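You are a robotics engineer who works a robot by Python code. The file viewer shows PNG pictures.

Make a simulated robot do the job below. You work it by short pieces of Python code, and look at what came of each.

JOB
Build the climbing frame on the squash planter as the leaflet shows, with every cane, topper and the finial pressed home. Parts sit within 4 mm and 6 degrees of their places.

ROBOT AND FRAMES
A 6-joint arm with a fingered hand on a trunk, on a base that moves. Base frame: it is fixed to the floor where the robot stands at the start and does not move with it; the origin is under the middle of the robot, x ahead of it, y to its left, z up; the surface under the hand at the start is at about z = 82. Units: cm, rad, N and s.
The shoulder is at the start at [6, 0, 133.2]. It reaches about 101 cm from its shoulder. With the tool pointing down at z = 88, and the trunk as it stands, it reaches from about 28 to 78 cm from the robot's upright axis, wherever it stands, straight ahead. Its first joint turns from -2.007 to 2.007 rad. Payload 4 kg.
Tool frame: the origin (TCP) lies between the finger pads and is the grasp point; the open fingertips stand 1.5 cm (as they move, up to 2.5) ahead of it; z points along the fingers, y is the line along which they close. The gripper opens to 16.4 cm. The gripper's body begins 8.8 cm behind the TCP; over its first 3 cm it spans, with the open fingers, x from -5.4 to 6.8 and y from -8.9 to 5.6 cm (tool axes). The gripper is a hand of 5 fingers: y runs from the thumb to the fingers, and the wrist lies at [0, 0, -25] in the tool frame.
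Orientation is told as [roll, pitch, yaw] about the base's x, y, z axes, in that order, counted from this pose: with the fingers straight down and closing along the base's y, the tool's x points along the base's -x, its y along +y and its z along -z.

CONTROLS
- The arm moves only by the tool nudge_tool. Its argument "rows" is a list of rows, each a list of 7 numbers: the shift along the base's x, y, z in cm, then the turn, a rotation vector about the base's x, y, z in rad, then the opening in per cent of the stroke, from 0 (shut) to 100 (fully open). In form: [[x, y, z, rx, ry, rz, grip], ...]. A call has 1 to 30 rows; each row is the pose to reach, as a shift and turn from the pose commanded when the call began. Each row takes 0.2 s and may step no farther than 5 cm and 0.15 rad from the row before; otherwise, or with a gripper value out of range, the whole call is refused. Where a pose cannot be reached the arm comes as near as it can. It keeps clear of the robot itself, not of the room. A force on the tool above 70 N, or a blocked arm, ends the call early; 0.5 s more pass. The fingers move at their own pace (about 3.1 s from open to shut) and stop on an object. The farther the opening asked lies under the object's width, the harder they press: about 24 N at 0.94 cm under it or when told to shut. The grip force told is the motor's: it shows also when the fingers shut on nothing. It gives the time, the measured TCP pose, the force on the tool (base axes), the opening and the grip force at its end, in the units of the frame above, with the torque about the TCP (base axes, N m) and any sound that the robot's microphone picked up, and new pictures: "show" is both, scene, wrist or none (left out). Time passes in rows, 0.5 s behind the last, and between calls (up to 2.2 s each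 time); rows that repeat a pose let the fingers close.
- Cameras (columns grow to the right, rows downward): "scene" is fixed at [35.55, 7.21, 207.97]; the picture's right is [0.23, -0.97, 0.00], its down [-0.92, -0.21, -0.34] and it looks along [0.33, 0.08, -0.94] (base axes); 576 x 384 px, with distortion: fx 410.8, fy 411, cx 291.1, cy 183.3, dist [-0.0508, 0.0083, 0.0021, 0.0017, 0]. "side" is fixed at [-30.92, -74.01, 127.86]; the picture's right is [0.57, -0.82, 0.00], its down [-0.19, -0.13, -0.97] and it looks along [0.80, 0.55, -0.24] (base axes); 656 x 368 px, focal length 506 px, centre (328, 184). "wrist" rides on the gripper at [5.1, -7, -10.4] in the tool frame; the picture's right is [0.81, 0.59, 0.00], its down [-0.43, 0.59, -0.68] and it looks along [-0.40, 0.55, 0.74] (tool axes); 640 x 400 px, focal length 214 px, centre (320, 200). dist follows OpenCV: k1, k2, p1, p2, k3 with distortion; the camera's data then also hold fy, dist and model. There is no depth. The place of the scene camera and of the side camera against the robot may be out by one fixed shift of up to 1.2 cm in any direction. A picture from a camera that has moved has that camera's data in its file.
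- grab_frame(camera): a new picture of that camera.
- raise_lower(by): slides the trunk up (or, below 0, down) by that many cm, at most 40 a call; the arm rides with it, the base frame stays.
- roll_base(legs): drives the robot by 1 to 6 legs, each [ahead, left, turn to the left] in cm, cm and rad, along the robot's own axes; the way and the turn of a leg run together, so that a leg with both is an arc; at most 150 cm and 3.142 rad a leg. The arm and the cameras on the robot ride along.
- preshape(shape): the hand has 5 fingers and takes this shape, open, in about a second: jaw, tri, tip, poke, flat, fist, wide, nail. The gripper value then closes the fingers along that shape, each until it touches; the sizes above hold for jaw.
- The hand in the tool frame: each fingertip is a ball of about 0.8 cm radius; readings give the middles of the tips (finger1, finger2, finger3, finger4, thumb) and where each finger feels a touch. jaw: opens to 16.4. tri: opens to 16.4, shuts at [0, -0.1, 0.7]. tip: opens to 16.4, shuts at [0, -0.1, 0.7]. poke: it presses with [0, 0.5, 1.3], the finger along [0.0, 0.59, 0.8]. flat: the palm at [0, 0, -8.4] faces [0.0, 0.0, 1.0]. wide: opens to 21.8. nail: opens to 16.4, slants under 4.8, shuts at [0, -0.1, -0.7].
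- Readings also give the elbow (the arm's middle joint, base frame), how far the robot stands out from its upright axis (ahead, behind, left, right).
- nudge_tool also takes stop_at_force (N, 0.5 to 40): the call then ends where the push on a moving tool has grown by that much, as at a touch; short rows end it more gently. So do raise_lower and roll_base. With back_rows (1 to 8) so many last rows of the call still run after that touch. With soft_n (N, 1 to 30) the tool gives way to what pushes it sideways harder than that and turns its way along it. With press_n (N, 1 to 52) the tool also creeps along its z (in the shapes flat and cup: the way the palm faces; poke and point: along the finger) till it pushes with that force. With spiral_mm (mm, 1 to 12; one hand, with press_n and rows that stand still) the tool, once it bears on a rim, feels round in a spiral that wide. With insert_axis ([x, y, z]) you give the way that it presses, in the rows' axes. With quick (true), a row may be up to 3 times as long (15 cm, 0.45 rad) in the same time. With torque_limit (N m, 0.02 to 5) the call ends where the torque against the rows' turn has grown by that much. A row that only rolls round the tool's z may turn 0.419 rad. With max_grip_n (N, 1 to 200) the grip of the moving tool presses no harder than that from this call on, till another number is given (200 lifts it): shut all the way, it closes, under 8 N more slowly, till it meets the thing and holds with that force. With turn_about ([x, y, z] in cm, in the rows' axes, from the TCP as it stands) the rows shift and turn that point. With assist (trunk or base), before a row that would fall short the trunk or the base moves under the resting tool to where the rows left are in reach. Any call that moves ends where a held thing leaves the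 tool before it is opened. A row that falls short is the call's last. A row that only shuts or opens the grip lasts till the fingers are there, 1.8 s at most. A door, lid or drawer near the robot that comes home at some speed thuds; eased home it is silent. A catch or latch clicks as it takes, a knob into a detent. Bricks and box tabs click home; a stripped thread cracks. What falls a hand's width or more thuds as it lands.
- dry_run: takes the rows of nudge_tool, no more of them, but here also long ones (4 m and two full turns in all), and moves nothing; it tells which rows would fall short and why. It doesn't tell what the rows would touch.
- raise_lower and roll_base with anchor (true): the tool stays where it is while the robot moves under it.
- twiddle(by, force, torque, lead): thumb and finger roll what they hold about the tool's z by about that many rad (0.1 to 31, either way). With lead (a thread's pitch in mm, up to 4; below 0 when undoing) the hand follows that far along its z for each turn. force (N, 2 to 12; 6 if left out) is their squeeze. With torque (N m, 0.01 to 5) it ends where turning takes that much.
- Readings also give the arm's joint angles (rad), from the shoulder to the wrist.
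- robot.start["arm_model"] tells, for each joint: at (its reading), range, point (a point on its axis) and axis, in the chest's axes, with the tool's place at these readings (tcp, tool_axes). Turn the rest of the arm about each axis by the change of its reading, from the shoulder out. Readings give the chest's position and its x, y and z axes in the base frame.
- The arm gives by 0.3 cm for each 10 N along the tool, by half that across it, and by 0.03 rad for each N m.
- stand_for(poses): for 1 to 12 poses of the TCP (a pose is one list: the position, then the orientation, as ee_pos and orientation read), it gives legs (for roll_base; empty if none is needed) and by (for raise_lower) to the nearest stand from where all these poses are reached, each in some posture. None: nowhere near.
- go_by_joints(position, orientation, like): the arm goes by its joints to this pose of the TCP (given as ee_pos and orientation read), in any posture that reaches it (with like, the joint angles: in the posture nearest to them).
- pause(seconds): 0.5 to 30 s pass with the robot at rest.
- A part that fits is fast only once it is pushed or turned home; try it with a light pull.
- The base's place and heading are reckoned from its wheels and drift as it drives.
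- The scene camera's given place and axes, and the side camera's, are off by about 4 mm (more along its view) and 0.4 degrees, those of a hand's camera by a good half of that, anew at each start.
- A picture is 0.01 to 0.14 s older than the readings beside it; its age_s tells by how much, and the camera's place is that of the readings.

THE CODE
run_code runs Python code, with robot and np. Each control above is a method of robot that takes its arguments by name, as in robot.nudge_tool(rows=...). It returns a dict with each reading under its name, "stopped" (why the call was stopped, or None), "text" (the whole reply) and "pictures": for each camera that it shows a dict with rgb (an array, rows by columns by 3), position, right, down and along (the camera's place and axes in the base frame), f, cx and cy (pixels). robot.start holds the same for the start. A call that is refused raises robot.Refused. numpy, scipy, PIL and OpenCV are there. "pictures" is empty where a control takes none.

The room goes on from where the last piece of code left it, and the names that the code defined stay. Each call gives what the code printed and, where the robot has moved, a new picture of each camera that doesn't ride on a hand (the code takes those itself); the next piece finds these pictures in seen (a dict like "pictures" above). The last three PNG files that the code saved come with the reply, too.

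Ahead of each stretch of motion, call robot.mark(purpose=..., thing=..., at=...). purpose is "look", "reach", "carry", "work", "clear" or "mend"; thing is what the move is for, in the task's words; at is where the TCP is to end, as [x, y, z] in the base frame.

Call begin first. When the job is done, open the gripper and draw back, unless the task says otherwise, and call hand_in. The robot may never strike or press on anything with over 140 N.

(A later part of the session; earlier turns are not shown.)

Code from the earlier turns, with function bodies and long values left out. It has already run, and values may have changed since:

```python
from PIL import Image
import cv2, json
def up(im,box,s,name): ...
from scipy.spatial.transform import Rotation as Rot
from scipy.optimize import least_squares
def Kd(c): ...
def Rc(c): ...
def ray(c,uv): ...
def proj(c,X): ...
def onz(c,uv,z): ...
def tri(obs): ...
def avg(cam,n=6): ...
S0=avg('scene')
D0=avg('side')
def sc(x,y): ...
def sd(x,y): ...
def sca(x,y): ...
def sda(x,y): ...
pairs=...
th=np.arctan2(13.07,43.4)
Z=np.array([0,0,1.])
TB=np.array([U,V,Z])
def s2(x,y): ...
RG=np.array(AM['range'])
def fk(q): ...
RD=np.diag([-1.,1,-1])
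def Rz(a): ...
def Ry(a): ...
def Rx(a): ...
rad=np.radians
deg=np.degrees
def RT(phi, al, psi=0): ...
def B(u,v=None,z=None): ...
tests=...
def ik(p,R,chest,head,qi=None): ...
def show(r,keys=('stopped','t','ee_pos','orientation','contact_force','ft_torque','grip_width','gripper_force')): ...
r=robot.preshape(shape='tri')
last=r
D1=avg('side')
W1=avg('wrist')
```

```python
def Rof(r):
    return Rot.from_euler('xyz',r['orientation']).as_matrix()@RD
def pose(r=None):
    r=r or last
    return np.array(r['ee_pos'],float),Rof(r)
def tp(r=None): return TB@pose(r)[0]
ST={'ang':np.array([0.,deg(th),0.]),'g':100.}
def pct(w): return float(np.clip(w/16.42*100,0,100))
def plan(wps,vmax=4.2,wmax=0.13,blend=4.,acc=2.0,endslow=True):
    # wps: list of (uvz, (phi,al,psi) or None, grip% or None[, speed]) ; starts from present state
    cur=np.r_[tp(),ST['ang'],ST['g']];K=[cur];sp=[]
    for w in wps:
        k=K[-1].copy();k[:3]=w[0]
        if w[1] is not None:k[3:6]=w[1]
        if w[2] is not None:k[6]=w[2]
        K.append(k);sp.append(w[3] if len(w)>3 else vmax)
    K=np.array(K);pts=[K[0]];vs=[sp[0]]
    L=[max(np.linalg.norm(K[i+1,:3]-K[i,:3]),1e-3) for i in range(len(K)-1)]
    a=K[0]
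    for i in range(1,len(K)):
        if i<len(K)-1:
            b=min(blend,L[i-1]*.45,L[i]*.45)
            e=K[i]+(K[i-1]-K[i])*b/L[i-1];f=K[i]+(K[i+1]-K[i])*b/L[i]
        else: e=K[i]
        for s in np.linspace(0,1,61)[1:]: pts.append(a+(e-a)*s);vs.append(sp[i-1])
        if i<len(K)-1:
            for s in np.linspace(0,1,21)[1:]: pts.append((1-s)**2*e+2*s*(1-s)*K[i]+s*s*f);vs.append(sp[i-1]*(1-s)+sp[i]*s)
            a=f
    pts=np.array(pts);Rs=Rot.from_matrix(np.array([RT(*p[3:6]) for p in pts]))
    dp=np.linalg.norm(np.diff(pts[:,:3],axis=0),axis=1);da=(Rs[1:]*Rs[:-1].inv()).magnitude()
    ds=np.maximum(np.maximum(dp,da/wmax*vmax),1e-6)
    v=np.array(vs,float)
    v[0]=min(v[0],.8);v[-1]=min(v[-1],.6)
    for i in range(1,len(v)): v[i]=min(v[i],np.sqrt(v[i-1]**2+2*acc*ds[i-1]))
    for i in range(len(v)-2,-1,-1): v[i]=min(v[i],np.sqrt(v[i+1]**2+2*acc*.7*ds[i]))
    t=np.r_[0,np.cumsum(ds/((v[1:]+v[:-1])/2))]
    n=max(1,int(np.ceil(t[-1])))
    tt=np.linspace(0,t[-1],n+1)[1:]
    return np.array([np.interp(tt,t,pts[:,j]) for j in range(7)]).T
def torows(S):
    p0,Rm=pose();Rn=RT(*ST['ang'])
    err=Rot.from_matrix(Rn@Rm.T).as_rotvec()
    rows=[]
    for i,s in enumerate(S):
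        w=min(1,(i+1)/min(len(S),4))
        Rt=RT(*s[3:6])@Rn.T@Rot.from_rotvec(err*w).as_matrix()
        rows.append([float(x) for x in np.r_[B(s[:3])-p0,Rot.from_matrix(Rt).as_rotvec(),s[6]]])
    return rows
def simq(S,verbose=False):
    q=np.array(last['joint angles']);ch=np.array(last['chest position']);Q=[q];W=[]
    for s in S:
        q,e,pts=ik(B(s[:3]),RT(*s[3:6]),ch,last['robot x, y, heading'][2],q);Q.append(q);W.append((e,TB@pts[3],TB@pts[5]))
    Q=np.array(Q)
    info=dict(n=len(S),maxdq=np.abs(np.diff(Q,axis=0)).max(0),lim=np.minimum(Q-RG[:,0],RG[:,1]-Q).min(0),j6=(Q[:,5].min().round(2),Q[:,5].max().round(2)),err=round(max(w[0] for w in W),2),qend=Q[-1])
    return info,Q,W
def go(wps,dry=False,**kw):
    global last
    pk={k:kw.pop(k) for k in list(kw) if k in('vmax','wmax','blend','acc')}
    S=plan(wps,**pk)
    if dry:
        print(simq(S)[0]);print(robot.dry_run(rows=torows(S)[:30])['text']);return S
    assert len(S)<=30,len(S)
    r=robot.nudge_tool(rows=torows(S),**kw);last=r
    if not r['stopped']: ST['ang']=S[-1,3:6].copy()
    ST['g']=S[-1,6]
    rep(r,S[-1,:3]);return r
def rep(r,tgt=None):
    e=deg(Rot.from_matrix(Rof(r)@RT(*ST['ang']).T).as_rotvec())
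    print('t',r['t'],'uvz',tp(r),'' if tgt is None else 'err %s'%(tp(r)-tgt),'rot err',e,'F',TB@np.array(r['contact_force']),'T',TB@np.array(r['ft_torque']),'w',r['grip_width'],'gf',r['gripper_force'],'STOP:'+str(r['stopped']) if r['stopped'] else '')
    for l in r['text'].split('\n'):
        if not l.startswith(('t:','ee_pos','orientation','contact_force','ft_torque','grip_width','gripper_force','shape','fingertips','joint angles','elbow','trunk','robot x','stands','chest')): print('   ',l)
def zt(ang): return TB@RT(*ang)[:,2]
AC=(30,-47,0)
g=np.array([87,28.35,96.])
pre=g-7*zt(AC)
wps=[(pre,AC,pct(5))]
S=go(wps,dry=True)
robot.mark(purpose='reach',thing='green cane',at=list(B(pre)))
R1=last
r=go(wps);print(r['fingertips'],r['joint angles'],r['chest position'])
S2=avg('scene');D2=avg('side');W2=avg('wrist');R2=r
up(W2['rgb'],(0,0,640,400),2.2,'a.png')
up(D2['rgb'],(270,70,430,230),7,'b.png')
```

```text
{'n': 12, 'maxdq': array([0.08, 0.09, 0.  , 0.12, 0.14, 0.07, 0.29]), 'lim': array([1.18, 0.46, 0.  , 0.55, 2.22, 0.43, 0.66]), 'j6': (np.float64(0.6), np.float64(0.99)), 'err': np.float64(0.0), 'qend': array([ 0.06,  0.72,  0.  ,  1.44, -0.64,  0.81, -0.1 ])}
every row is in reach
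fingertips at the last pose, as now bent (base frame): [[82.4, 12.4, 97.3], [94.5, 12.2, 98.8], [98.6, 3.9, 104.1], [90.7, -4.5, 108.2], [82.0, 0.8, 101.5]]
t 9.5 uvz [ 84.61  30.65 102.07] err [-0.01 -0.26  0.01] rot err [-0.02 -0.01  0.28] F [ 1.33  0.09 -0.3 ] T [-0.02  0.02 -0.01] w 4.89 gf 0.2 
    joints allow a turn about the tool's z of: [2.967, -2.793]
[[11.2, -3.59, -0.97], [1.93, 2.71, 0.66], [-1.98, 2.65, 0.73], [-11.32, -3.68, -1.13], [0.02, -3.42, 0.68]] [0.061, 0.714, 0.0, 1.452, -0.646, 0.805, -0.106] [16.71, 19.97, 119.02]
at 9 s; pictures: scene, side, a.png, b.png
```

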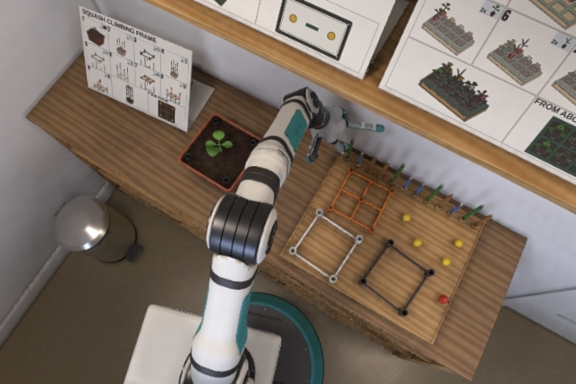

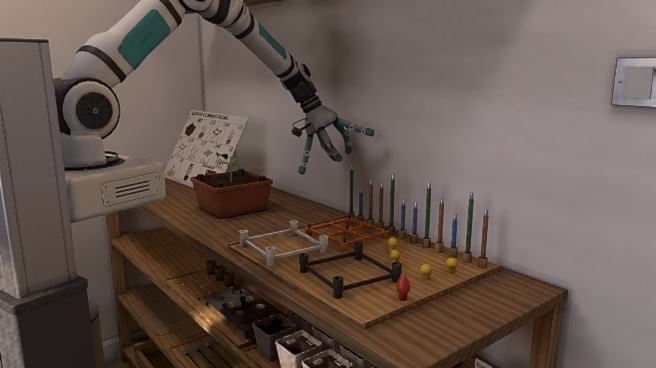

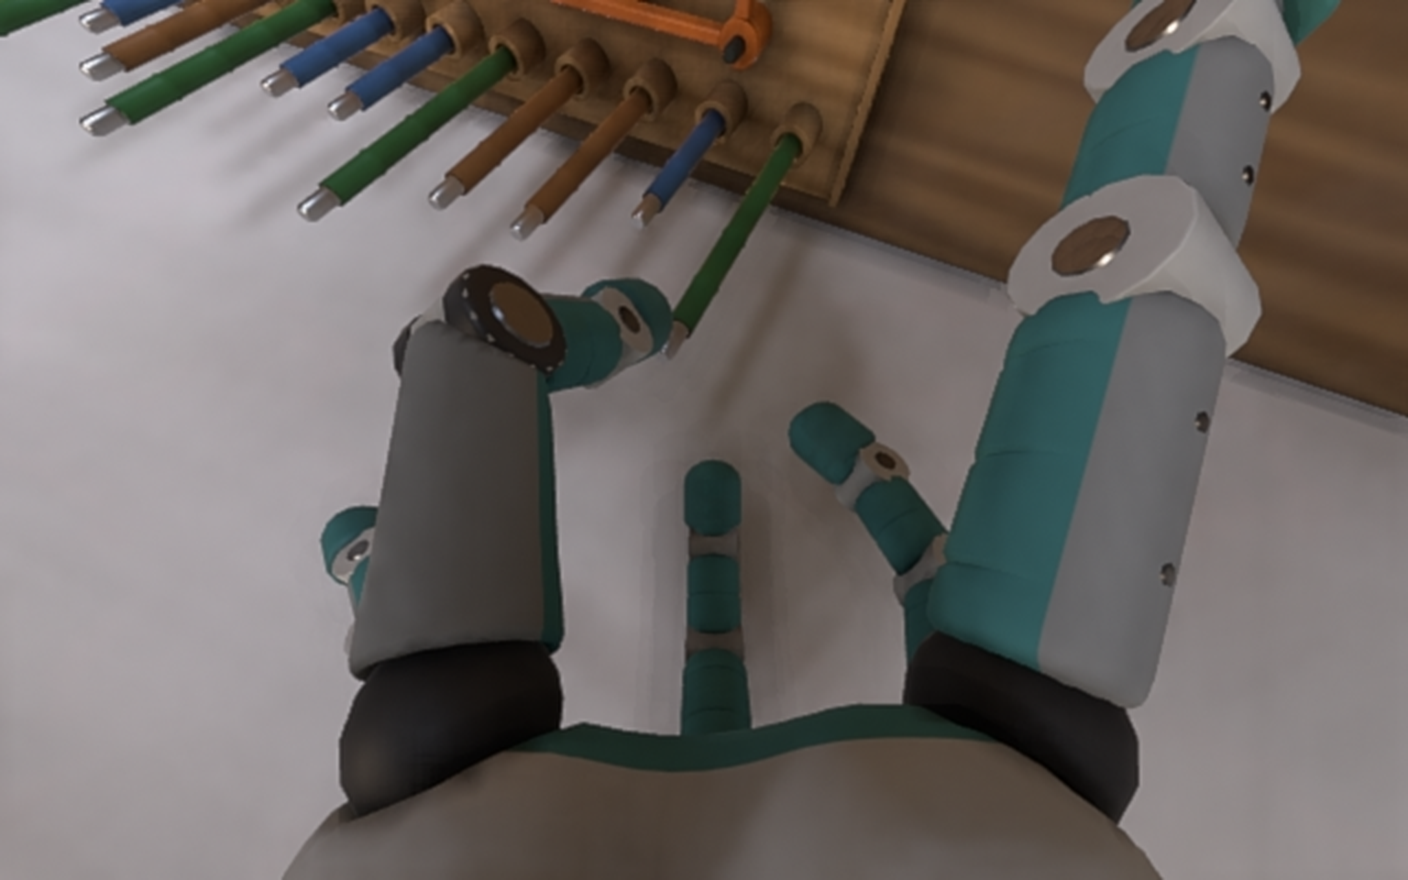

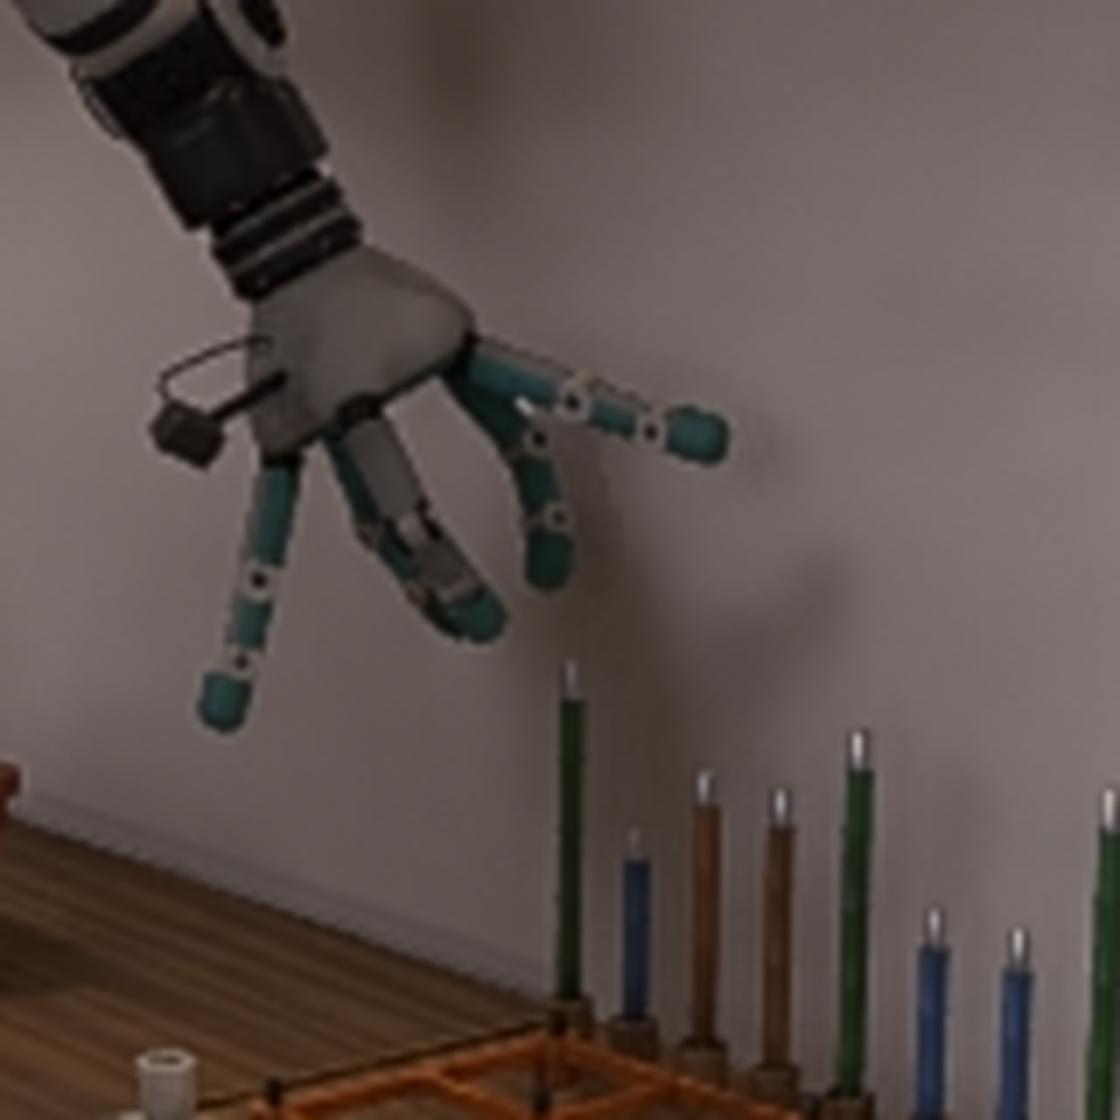

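```python
def cv_(x0,y0,s): return lambda x,y:(x0+x/s-.5,y0+y/s-.5)
w22=cv_(0,0,2.2);d4=cv_(300,0,4);d7=cv_(270,70,7)
VIEWS={'S':('scene',S0),'D':('side',D0),'W1':('wrist',W1),'W2':('wrist',W2)}
OBS=[]
def ob(v,f,d,s=.5):
    for k,p in d.items(): OBS.append((v,k,np.array(f(*p)),s))
ob('W1',w22,dict(k1=(534,235),k4=(742,190),w2=(635,326),w3=(821,282),w1=(686,454),w4=(834,427),o3=(569,315),o4=(645,438),oc=(541,405),o1=(523,471)),.6)
ob('W1',w22,dict(b4=(42,160),n3=(80,260),g3=(117,357),b3=(268,355)),1.)
ob('W2',w22,dict(g1=(674,340),b1=(646,211),n1=(527,223),n2=(447,191),g2=(320,203),b2=(345,104),b3=(280,81),g3=(103,120),n3=(100,66),b4=(98,18),o1=(732,52)),1.)
ob('D',d4,dict(g1=(207,670),b1=(244,761),n1=(283,729),n2=(326,741),g2=(371,708),b2=(414,809),b3=(461,822),g3=(516,742),n3=(567,803),b4=(620,868),g4=(686,783),n4=(744,852)),.4)
ob('S',sc,dict(g1=(414,70),b1=(462,143),n1=(528,156),n2=(593,187),g2=(668,200),b2=(705,267),b3=(767,302),g3=(862,301),n3=(910,352),b4=(956,401),g4=(1062,406),n4=(1105,458)),.6)
for k,(a,b) in pairs.items():
    if k[0] in 'wkoyp' or k=='red' or k.startswith('board'):
        OBS.append(('S',k,np.array(a),.4));OBS.append(('D',k,np.array(b),.4))
KNOWN={}
def tipw(r,i): p,R=pose(r);return p+R@np.array(r['fingertips'][i])
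for i,nm in enumerate(['f1','f2','f3','f4','th']): KNOWN['R2'+nm]=tipw(R2,i);KNOWN['R1'+nm]=tipw(R1,i)
ob('D',d7,dict(R2f1=(224,706),R2f4=(704,437),R2f3=(548,567),R2th=(484,617)),.6)
ob('D',d4,dict(R1th=(197,636)),.6)
ob('W2',w22,dict(R2f3=(713,487),R2f2=(820,433)),1.5)
CAL={'scene':np.zeros(6),'side':np.zeros(6),'wrist':np.zeros(6)}
def fix(c,d):
    c=dict(c);R=Rc(c);c['position']=np.array(c['position'])+R.T@d[:3]
    R=Rot.from_rotvec(d[3:]).as_matrix()@R;c['right'],c['down'],c['along']=R;return c
def pj(c,X):
    Y=Rc(c)@(X-c['position']);x,y=Y[0]/Y[2],Y[1]/Y[2]
    if 'dist' in c:
        k1,k2,p1,p2,k3=c['dist'];r2=x*x+y*y;f=1+k1*r2+k2*r2*r2
        x,y=x*f+2*p1*x*y+p2*(r2+2*x*x),y*f+p1*(r2+2*y*y)+2*p2*x*y
    return np.array([c['f']*x+c['cx'],c.get('fy',c['f'])*y+c['cy']])
PTS={}
def BA(extra=None,verbose=True):
    names=sorted({o[1] for o in OBS if o[1] not in KNOWN})
    for k in names:
        if k not in PTS: PTS[k]=tri([(fix(VIEWS[o[0]][1],CAL[VIEWS[o[0]][0]]),o[2]) for o in OBS if o[1]==k])[0]
    wv=[v for v in VIEWS if VIEWS[v][0]=='wrist']
    x0=np.r_[CAL['scene'],CAL['side'],CAL['wrist'],np.zeros(3),np.zeros(6*len(wv)),np.concatenate([PTS[k] for k in names])]
    n0=21+6*len(wv)
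    def un(x):
        cal=dict(scene=x[:6],side=x[6:12],wrist=x[12:18]);P=dict(KNOWN);P.update({k:x[n0+3*i:n0+3*i+3] for i,k in enumerate(names)})
        C={v:fix(c,cal[t]+(x[21+6*wv.index(v):27+6*wv.index(v)] if t=='wrist' else 0)) for v,(t,c) in VIEWS.items()}
        return cal,P,C
    def f(x):
        cal,P,C=un(x);res=[(pj(C[v],P[k])-uv)/s for v,k,uv,s in OBS]
        sh=x[18:21];res.append(sh/.8)
        for t,c in (('scene',S0),('side',D0)):
            res.append((cal[t][:3]-Rc(c)@sh)/np.array([.3,.3,.6]));res.append(cal[t][3:]/rad(.35))
        res.append(cal['wrist'][:3]/np.array([.17,.17,.3]));res.append(cal['wrist'][3:]/rad(.2))
        res.append(x[21:n0]/np.tile([.04,.04,.04,.0015,.0015,.0015],len(wv)))
        for grp in (['w1','w2','w3','w4','k1','k2','k3','k4'],['p1','p2','p3','p4'],['o1','o2','o3','o4'],['g1','g2','g3','g4'],['n1','n2','n3','n4'],['b1','b2','b3','b4'],['y1','y2','y3','y4']):
            z=np.array([P[k][2] for k in grp]);res.append((z-z.mean())/.02)
        if extra: res.append(extra(P))
        return np.concatenate(res)
    r=least_squares(f,x0,loss='soft_l1',f_scale=1.5,x_scale='jac')
    cal,P,C=un(r.x);CAL.update(cal);PTS.update({k:P[k].copy() for k in names})
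    if verbose:
        for t in cal: print(t,cal[t][:3],deg(cal[t][3:]))
        print('shift',r.x[18:21],'cost',r.cost)
        for v,k,uv,s in OBS:
            e=pj(C[v],P[k])-uv
            if np.linalg.norm(e)>2*s: print('  res',v,k,e)
    return C
BA()
for k in PTS: print(k,TB@PTS[k])
```

```text
scene [-0.16 -0.   -0.12] [ 0.3  -0.16 -0.21]
side [-0.08  0.22  1.2 ] [-0.13 -0.28  0.02]
wrist [-0.26 -0.14 -0.02] [ 0.2  -0.03 -0.22]
shift [ 0.13  0.21 -0.23] cost 29.37207226401139
  res W1 o1 [-0.42  1.37]
b1 [86.7  23.39 92.35]
b2 [86.57  7.04 92.36]
b3 [86.53  3.01 92.35]
b4 [86.47 -9.3  92.36]
board_far_r [ 89.8  -20.42  82.87]
board_near_l [48.43 30.68 82.64]
board_near_r [ 48.14 -20.01  82.59]
g1 [86.68 27.56 98.34]
g2 [86.6  11.17 98.34]
g3 [86.53 -1.08 98.35]
g4 [ 86.43 -13.43  98.34]
k1 [67.71  3.48 86.56]
k2 [ 65.64 -10.77  86.56]
k3 [51.39 -8.67 86.56]
k4 [53.53  5.56 86.56]
n1 [86.59 19.39 95.38]
n2 [86.59 15.25 95.37]
n3 [86.51 -5.18 95.38]
n4 [ 86.21 -17.61  95.37]
o1 [83.15 24.28 85.6 ]
o2 [83.25  9.88 85.6 ]
o3 [68.93  9.89 85.6 ]
o4 [68.82 24.14 85.6 ]
oc [76.04 17.03 85.55]
p1 [73.7  68.62 92.59]
p2 [73.09 54.28 92.59]
p3 [58.78 54.97 92.59]
p4 [59.3  69.26 92.59]
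red [ 60.66 -17.28  85.18]
w1 [65.43 26.49 86.56]
w2 [64.17 12.1  86.56]
w3 [49.82 13.38 86.56]
w4 [51.11 27.78 86.56]
y1 [77.82  2.13 84.83]
y2 [72.34 -3.99 84.83]
y3 [ 78.41 -15.11  84.83]
y4 [ 71.35 -13.94  84.83]
at 9 s; pictures: none, as the robot has not moved
```

```python
def wcam(c): return fix(c,CAL['wrist'])
def draw(c,segs=(),circ=(),box=(0,0,640,400),s=2.2,name='a.png',gain=1.):
    im=np.array(Image.fromarray(c['rgb']).crop(box).resize((int((box[2]-box[0])*s),int((box[3]-box[1])*s)),Image.BICUBIC))
    if gain!=1: im=(255*(im/255.)**(1/gain)).astype(np.uint8)
    def P(X): return tuple(np.round(((pj(c,X)-np.array(box[:2]))+.5)*s*16-8).astype(int))
    for a,b in segs: cv2.line(im,P(a),P(b),(255,0,255),1,cv2.LINE_AA,4)
    for X,rr in circ:
        pts=[P(X+rr*np.array([np.cos(t),np.sin(t),0])) for t in np.linspace(0,2*np.pi,25)]
        for i in range(0,24,2): cv2.line(im,pts[i],pts[i+1],(0,255,255),1,cv2.LINE_AA,4)
    Image.fromarray(im).save(name)
def tcp_for(G,ang): return np.array(G)-0.7*zt(ang)
G=np.r_[(TB@PTS['g1'])[:2],96.0];T=tcp_for(G,AC)
robot.mark(purpose='reach',thing='green cane',at=list(B(T)))
r=go([(T-3*zt(AC),AC,pct(4.2),2.),(T,AC,pct(3.2),1.5)])
print(r['fingertips'])
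W3=avg('wrist',4);R3=r
p,R=pose();Gm=p+.7*R[:,2]
draw(wcam(W3),segs=[(Gm+3*Z,Gm-13*Z)],circ=[(Gm,.55)],box=(200,0,500,300),s=4)
```

```text
t 10.9 uvz [86.51 27.92 96.68] err [0.08 0.11 0.07] rot err [-0.15 -0.02 -0.27] F [-0.41 -0.02 -0.3 ] T [-0.02 -0.01 -0.02] w 3.3 gf 0.0 
    joints allow a turn about the tool's z of: [2.967, -2.793]
[[11.34, -3.72, -1.1], [1.44, 1.89, 0.56], [-1.29, 1.9, 0.68], [-11.08, -3.52, -1.01], [-0.03, -2.3, 0.59]]
at 11 s; pictures: scene, side, a.png
```

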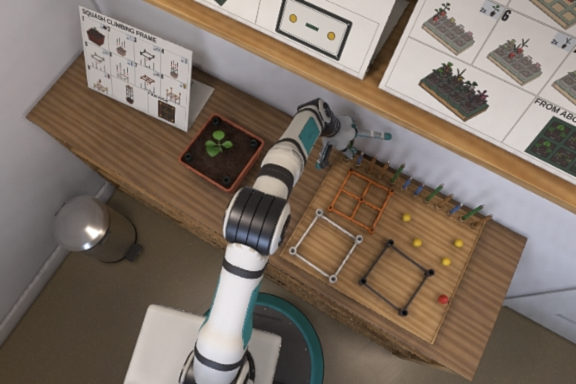

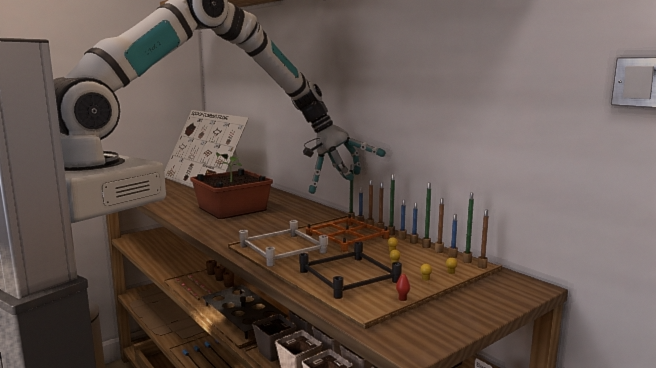

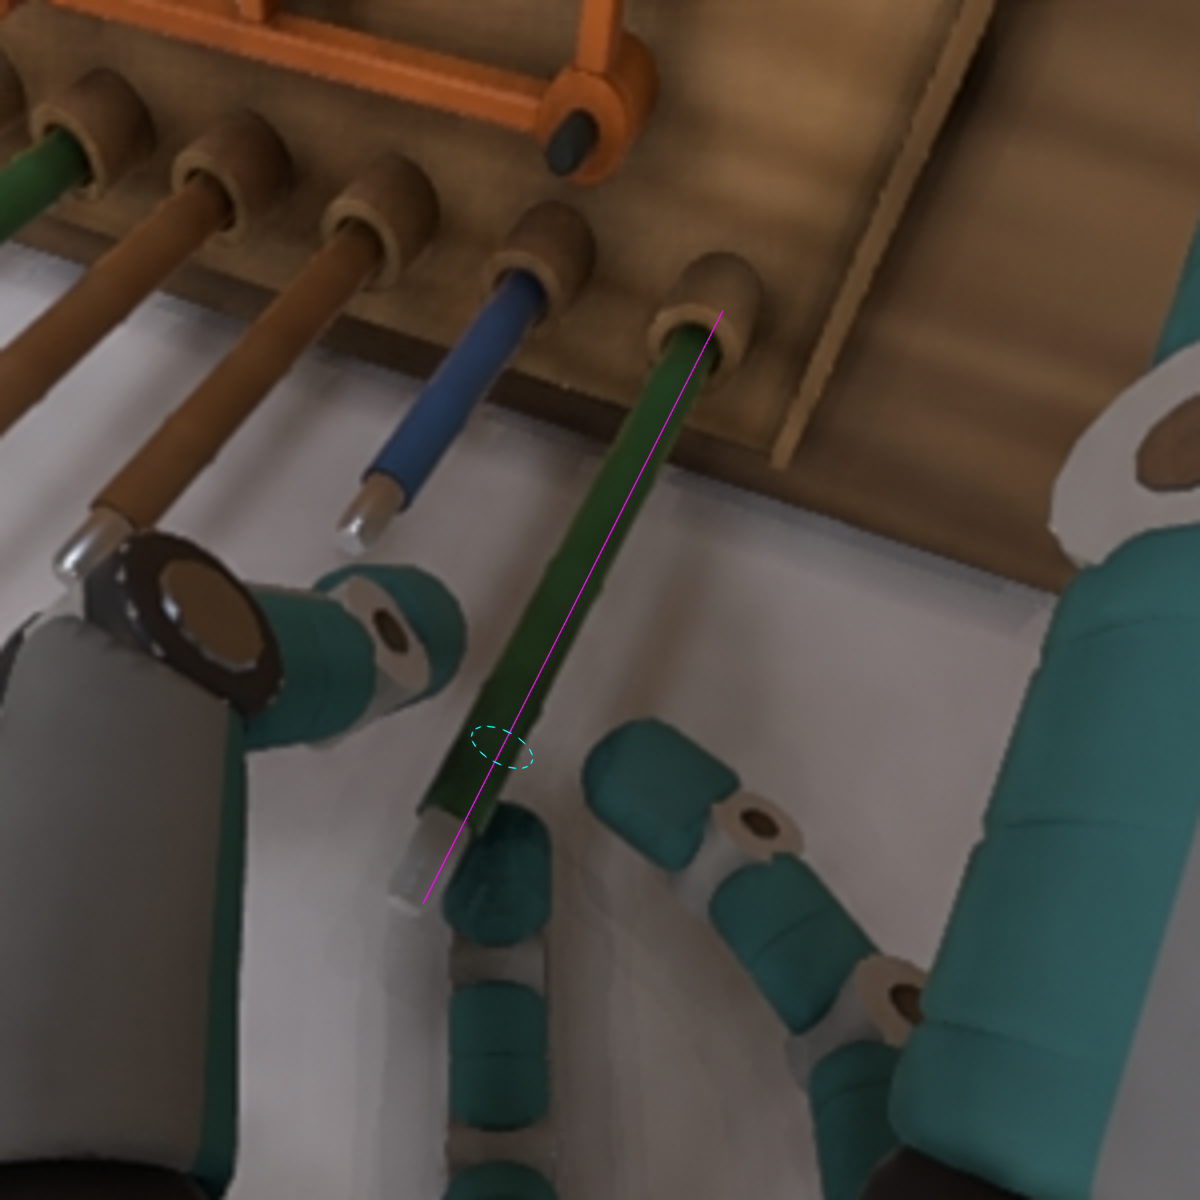

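```python
VIEWS['W3']=('wrist',W3)
c4=cv_(200,0,4)
ob('W3',c4,dict(g1=(428,860),b1=(366,513),n1=(92,547),o1=(566,157)),.6)
for i,nm in enumerate(['f1','f2','f3','f4','th']): KNOWN['R3'+nm]=tipw(R3,i)
ob('W3',c4,dict(R3f2=(640,772),R3f3=(497,855)),1.5)
C=BA()
for k in ['g1','b1','n1','g2','g4','p1','p2']: print(k,TB@PTS[k])
for k in ['R3f2','R3f3','R3th']: print(k,(pj(C['W3'],KNOWN[k])-[200,0]+.5)*4)
```

```text
scene [-0.15  0.07 -0.1 ] [ 0.27 -0.17 -0.22]
side [-0.12  0.24  1.25] [-0.15 -0.31  0.05]
wrist [-0.23 -0.16 -0.03] [ 0.22  0.03 -0.19]
shift [ 0.08  0.2  -0.25] cost 35.78885088915831
  res W1 o1 [-0.54  1.55]
  res W3 R3f2 [-1.83  3.41]
g1 [86.66 27.49 98.38]
b1 [86.66 23.32 92.4 ]
n1 [86.56 19.33 95.42]
g2 [86.59 11.15 98.38]
g4 [ 86.41 -13.45  98.39]
p1 [73.73 68.57 92.61]
p2 [73.12 54.24 92.61]
R3f2 [632.7  785.62]
R3f3 [501.46 847.32]
R3th [408.39 659.22]
at 11 s; pictures: none, as the robot has not moved
```

```python
def raw(rows,**kw):
    # rows: [du,dv,dz,grip] in table axes, relative to commanded pose
    global last
    rr=[[*map(float,B(x[:3])),0,0,0,float(x[3])] for x in rows]
    r=robot.nudge_tool(rows=rr,**kw);last=r;ST['g']=rows[-1][3];rep(r);return r
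G=np.r_[(TB@PTS['g1'])[:2],96.0];T=tcp_for(G,AC)
d=T-tp();d[2]=0
r=raw([[*d,pct(2.4)],[*d,0],[*d,0]])
print(r['fingertips'])
W4=avg('wrist',4)
p,R=pose();Gm=p+.7*R[:,2]
draw(wcam(W4),segs=[(Gm+3*Z,Gm-13*Z)],circ=[(Gm,.5)],box=(200,0,500,300),s=4)
```

```text
t 12.8 uvz [86.39 27.87 96.65]  rot err [ 0.06  0.08 -0.21] F [-0.65  0.43  0.7 ] T [ 0.02  0.02 -0.02] w 0.79 gf 23.5 
    mean force: [-0.03, 0.2, 0.38]
    touch: [-, [0.3, 0.44, 0.68], [-0.32, 0.48, 0.53], -, [-0.05, -0.64, 0.6]]
    joints allow a turn about the tool's z of: [2.967, -2.793]
[[10.57, -3.41, -0.49], [0.65, 0.79, 0.56], [-0.71, 0.71, 0.56], [-10.59, -3.46, -0.55], [0.01, -1.1, 0.63]]
at 13 s; pictures: scene, side, a.png
```

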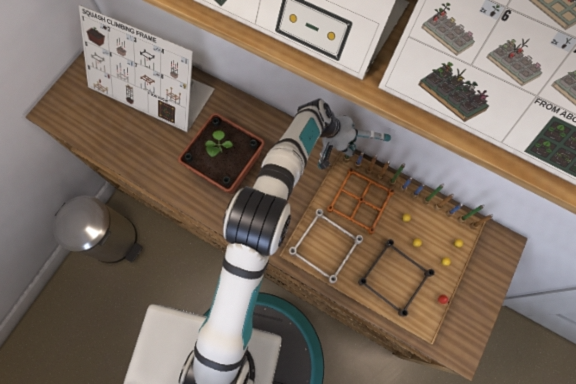

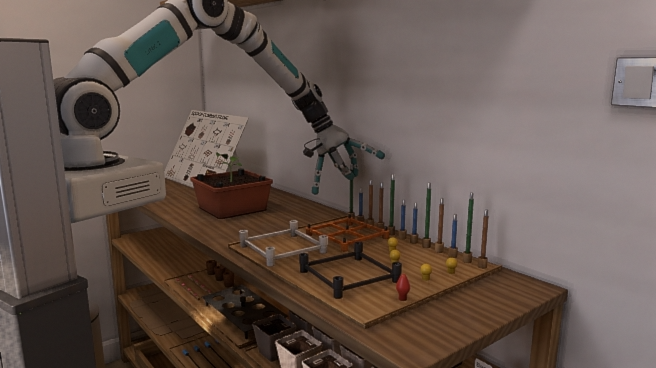

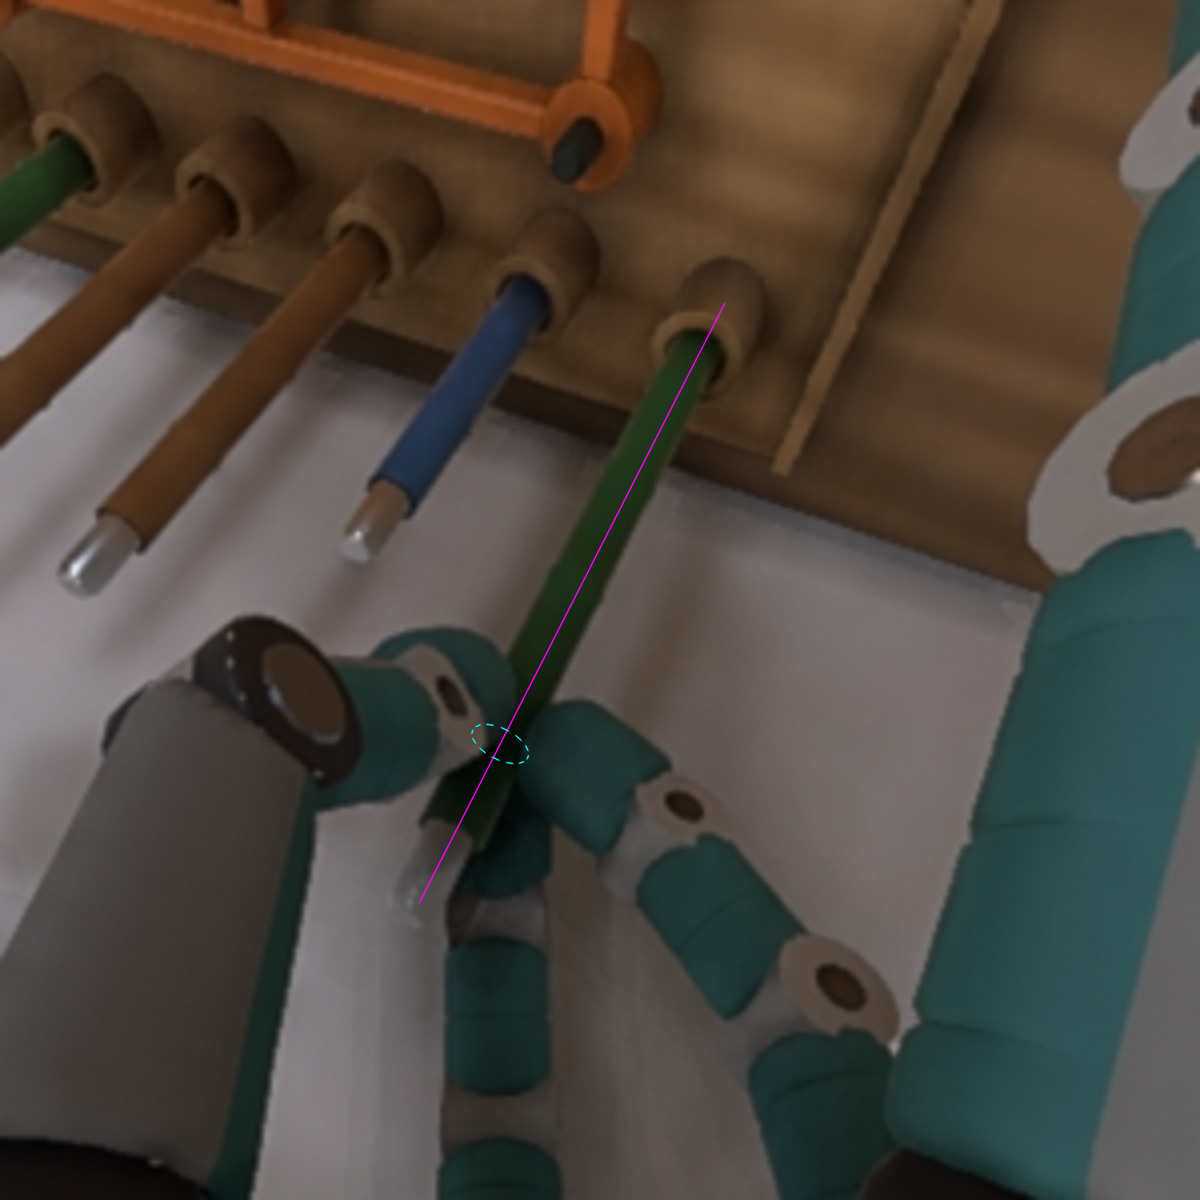

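```python
Tg=tp()
robot.mark(purpose='carry',thing='green cane',at=list(B(Tg+[0,0,7])))
r=go([(Tg+[0,0,3],None,0,1.5),(Tg+[-.5,.5,7],None,0,3)])
W5=avg('wrist',4);D5=avg('side',4)
p,R=pose();Gm=p+.7*R[:,2]
draw(wcam(W5),segs=[(Gm+3*Z,Gm-13.5*Z)],circ=[(Gm,.5),(Gm-13.5*Z,.5)],box=(200,0,500,300),s=4)
draw(fix(D5,CAL['side']),segs=[(Gm+3*Z,Gm-13.5*Z)],box=(290,110,410,230),s=9,name='b.png',gain=1.4)
```

```text
t 14.3 uvz [ 85.96  28.31 103.58] err [ 0.06 -0.06 -0.07] rot err [ 0.06  0.08 -0.21] F [-0.55 -0.58 -0.1 ] T [0.01 0.   0.  ] w 0.79 gf 24.0 
    touch: [-, [0.3, 0.47, 0.75], [-0.35, 0.34, 0.47], -, [-0.06, -0.53, 0.6]]
    joints allow a turn about the tool's z of: [3.142, -2.793]
at 14 s; pictures: scene, side, a.png, b.png
```

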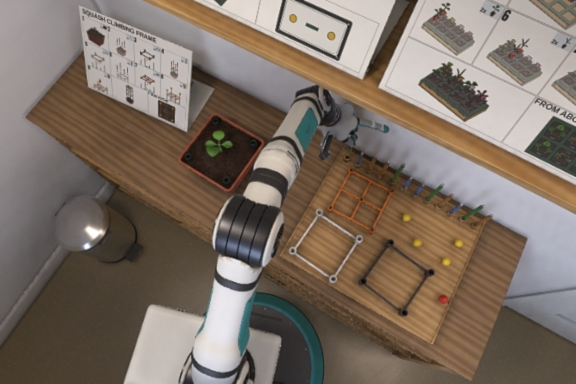

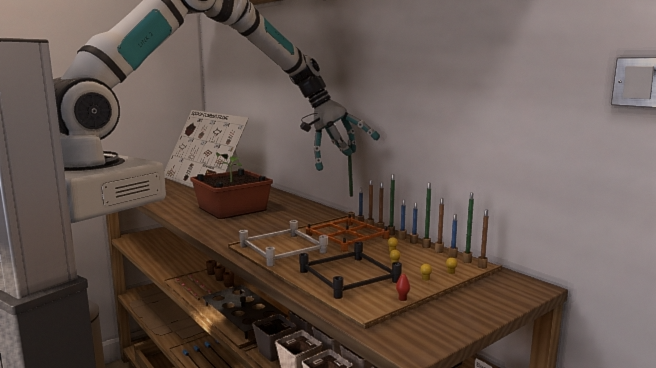

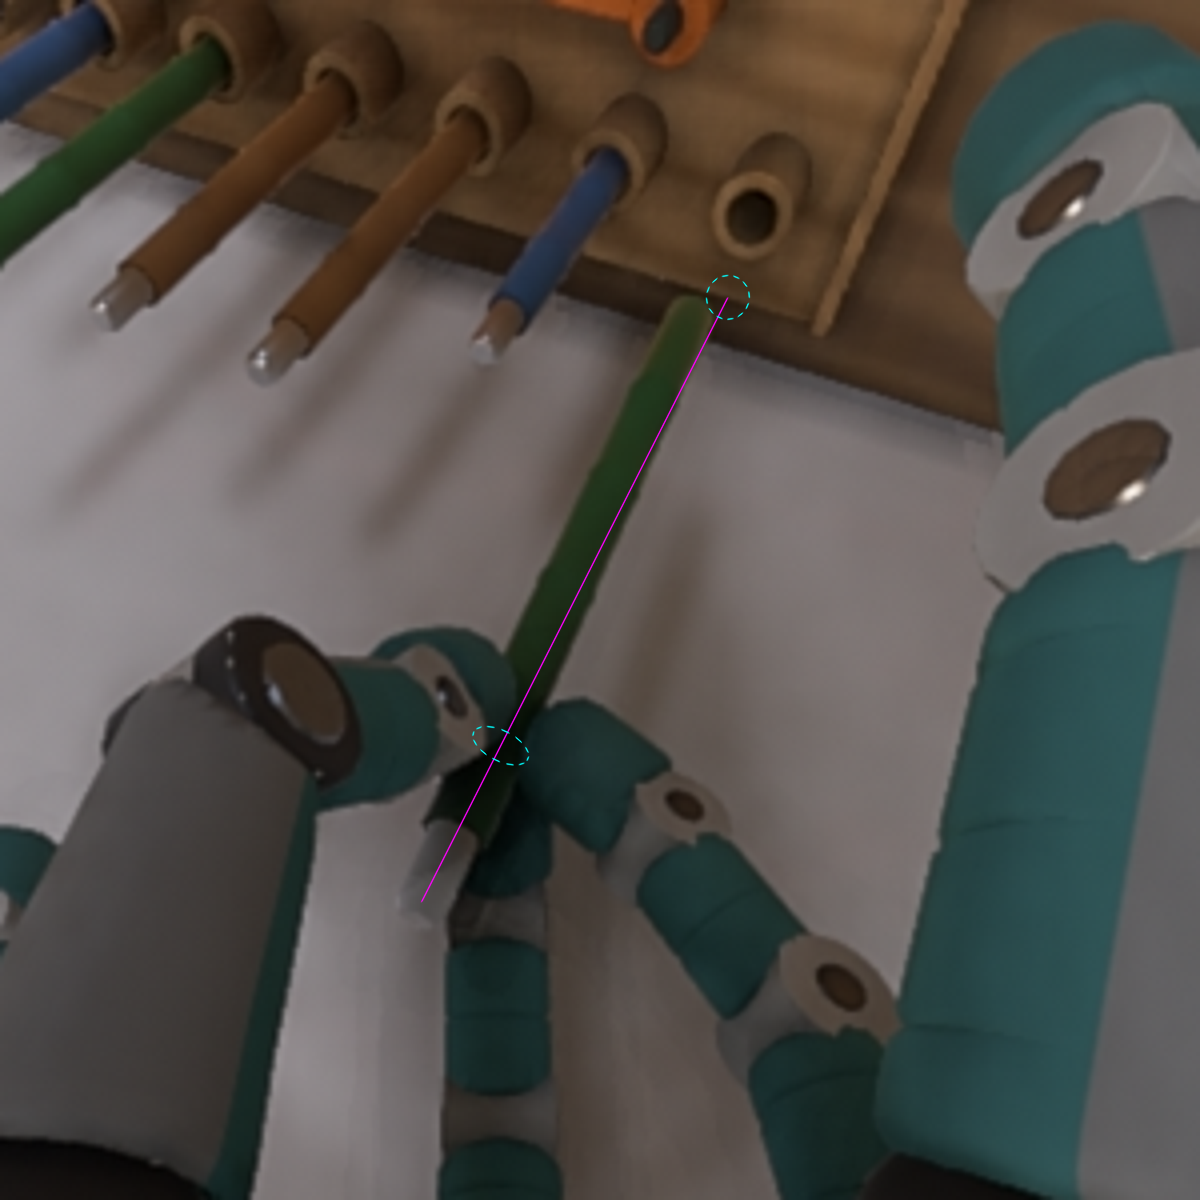

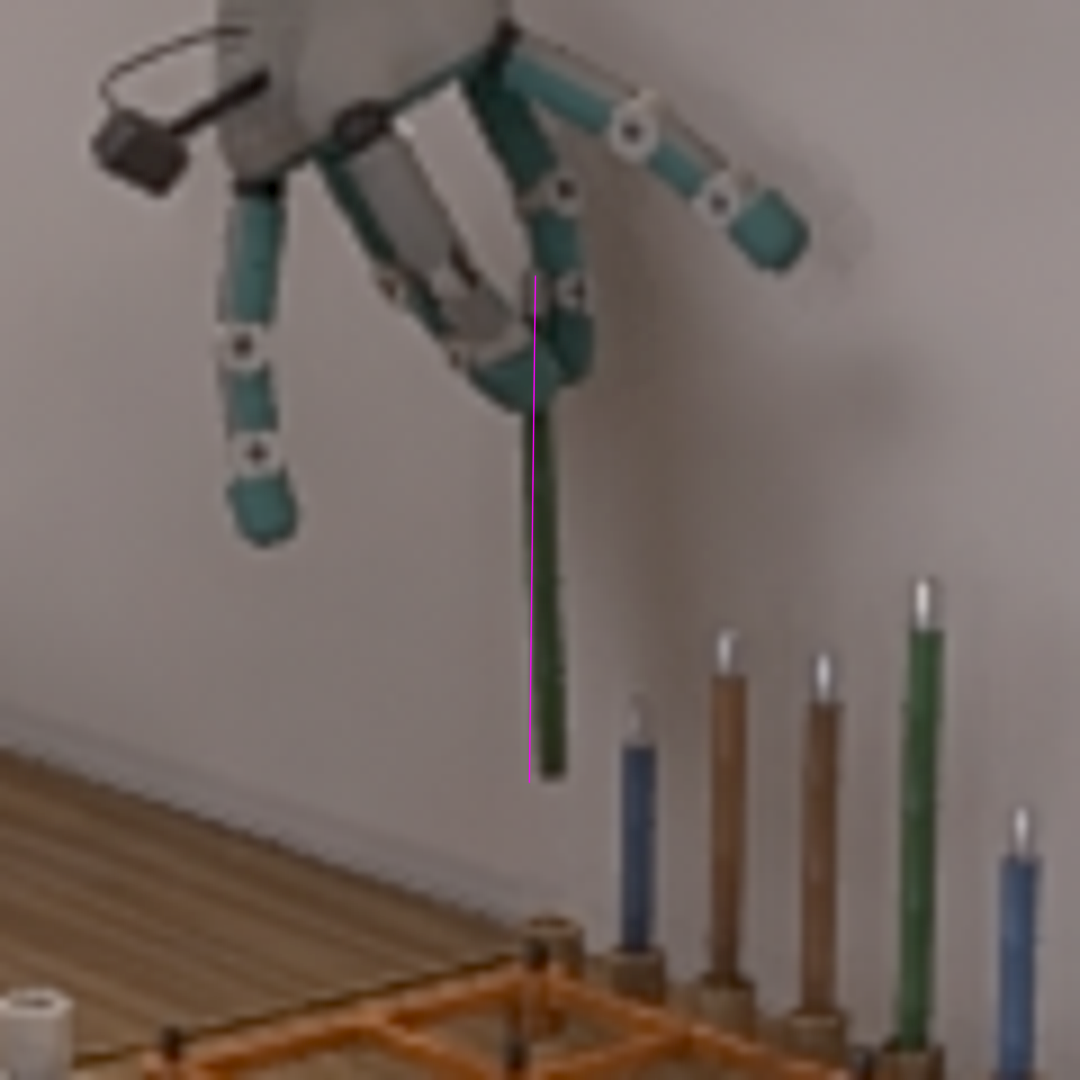

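```python
G0=np.array([0,-.05,.62])
def inhand(c,uv,L,r=None):
    p,R=pose(r);o,v=ray(wcam(c),uv);g=p+R@G0
    b=v@(o-g);t=-b+np.sqrt(b*b-((o-g)@(o-g)-L*L))
    X=o+t*v;return R.T@(X-p),X
def upright(d,al):
    # hand angles at azimuth al for which tool-frame direction d points straight down
    f=lambda x:(RT(x[0],al,x[1])@d)[:2]
    x=least_squares(f,[30,0]).x;return (x[0],al,x[1])
bt,X=inhand(W5,c4(685,313),13.4)
print(bt,TB@X,(pj(fix(D5,CAL['side']),X)-[290,110]+.5)*9)
d=(bt-G0)/np.linalg.norm(bt-G0)
A=upright(d,-30);print(A)
def tcp_at(Xb,bt,ang): return np.array(Xb)-TB@RT(*ang)@bt
P1=TB@PTS['p1']
T=tcp_at(P1+[0,0,1.8],bt,A);print(T)
wps=[([84,36,110],None,0),(T+[1,-2,3],A,0),(T,A,0,2)]
S=go(wps,dry=True);print(S)
```

```text
[ 5.79 -0.2  12.7 ] [86.7  27.2  89.68] [558.61 779.26]
(np.float64(25.60827276954496), -30, np.float64(-1.4508588508449725))
[ 73.52  68.75 108.37]
{'n': 13, 'maxdq': array([0.06, 0.04, 0.  , 0.07, 0.02, 0.06, 0.03]), 'lim': array([1.46, 0.95, 0.  , 1.02, 2.24, 0.22, 2.83]), 'j6': (np.float64(0.82), np.float64(1.19)), 'err': np.float64(0.0), 'qend': array([-0.5 ,  0.84,  0.  ,  1.05, -0.47,  1.17, -0.07])}
every row is in reach
fingertips at the last pose, as now bent (base frame): [[82.7, 48.5, 104.1], [90.5, 45.4, 107.6], [91.3, 44.5, 108.2], [93.4, 36.6, 111.8], [89.4, 43.7, 107.9]]
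[[ 85.62  29.64 104.69  30.   -47.     0.     0.  ]
 [ 84.92  32.39 106.99  30.   -47.     0.     0.  ]
 [ 84.02  35.75 109.22  29.9  -46.6   -0.03   0.  ]
 [ 82.89  39.61 110.16  29.48 -45.    -0.17   0.  ]
 [ 81.66  43.58 110.34  28.92 -42.81  -0.36   0.  ]
 [ 80.44  47.54 110.51  28.35 -40.62  -0.54   0.  ]
 [ 79.22  51.51 110.69  27.79 -38.43  -0.73   0.  ]
 [ 78.    55.47 110.86  27.22 -36.24  -0.92   0.  ]
 [ 76.78  59.43 111.04  26.65 -34.04  -1.11   0.  ]
 [ 75.55  63.4  111.22  26.09 -31.85  -1.29   0.  ]
 [ 74.5   66.66 110.96  25.66 -30.19  -1.43   0.  ]
 [ 73.86  68.07 109.39  25.61 -30.    -1.45   0.  ]
 [ 73.52  68.75 108.37  25.61 -30.    -1.45   0.  ]]
at 14 s; pictures: scene, side
```

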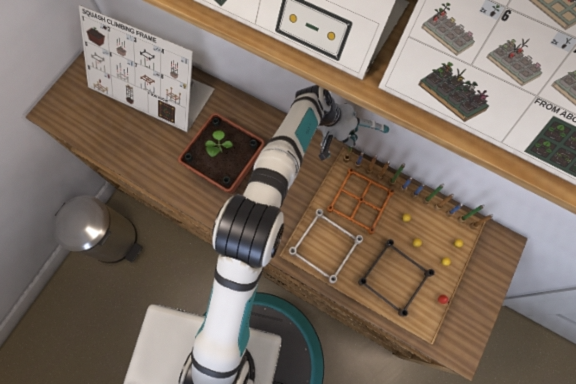

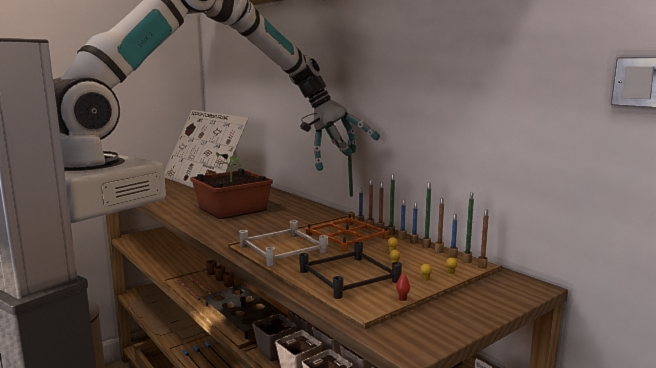

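```python
robot.mark(purpose='carry',thing='green cane',at=list(B(T)))
r=go(wps)
W6=avg('wrist',6);D6=avg('side',6);R6=r
p,R=pose();Gm=p+R@G0;Xb=p+R@bt
cs=[(PTS[k],.9) for k in ['p1','p2','p3','p4']]
draw(wcam(W6),segs=[(Gm,Xb)],circ=[(Xb,.5)]+cs,name='a.png',gain=1.5)
draw(wcam(W6),circ=[(Xb,.5)]+cs,box=(320,20,430,130),s=10,name='b.png',gain=1.8)
draw(fix(D6,CAL['side']),segs=[(Gm,Xb)],circ=cs,box=(185,100,285,200),s=11,name='c.png',gain=1.5)
```

```text
t 17.2 uvz [ 73.36  68.81 108.33] err [-0.17  0.05 -0.04] rot err [-0.42 -0.15 -0.01] F [-0.65 -0.61  0.3 ] T [ 0.02 -0.01  0.02] w 0.79 gf 24.1 
    touch: [-, [0.27, 0.42, 0.83], [-0.4, 0.37, 0.48], -, [-0.06, -0.61, 0.73]]
    joints allow a turn about the tool's z of: [2.967, -2.793]
at 17 s; pictures: scene, side, a.png, b.png, c.png
```

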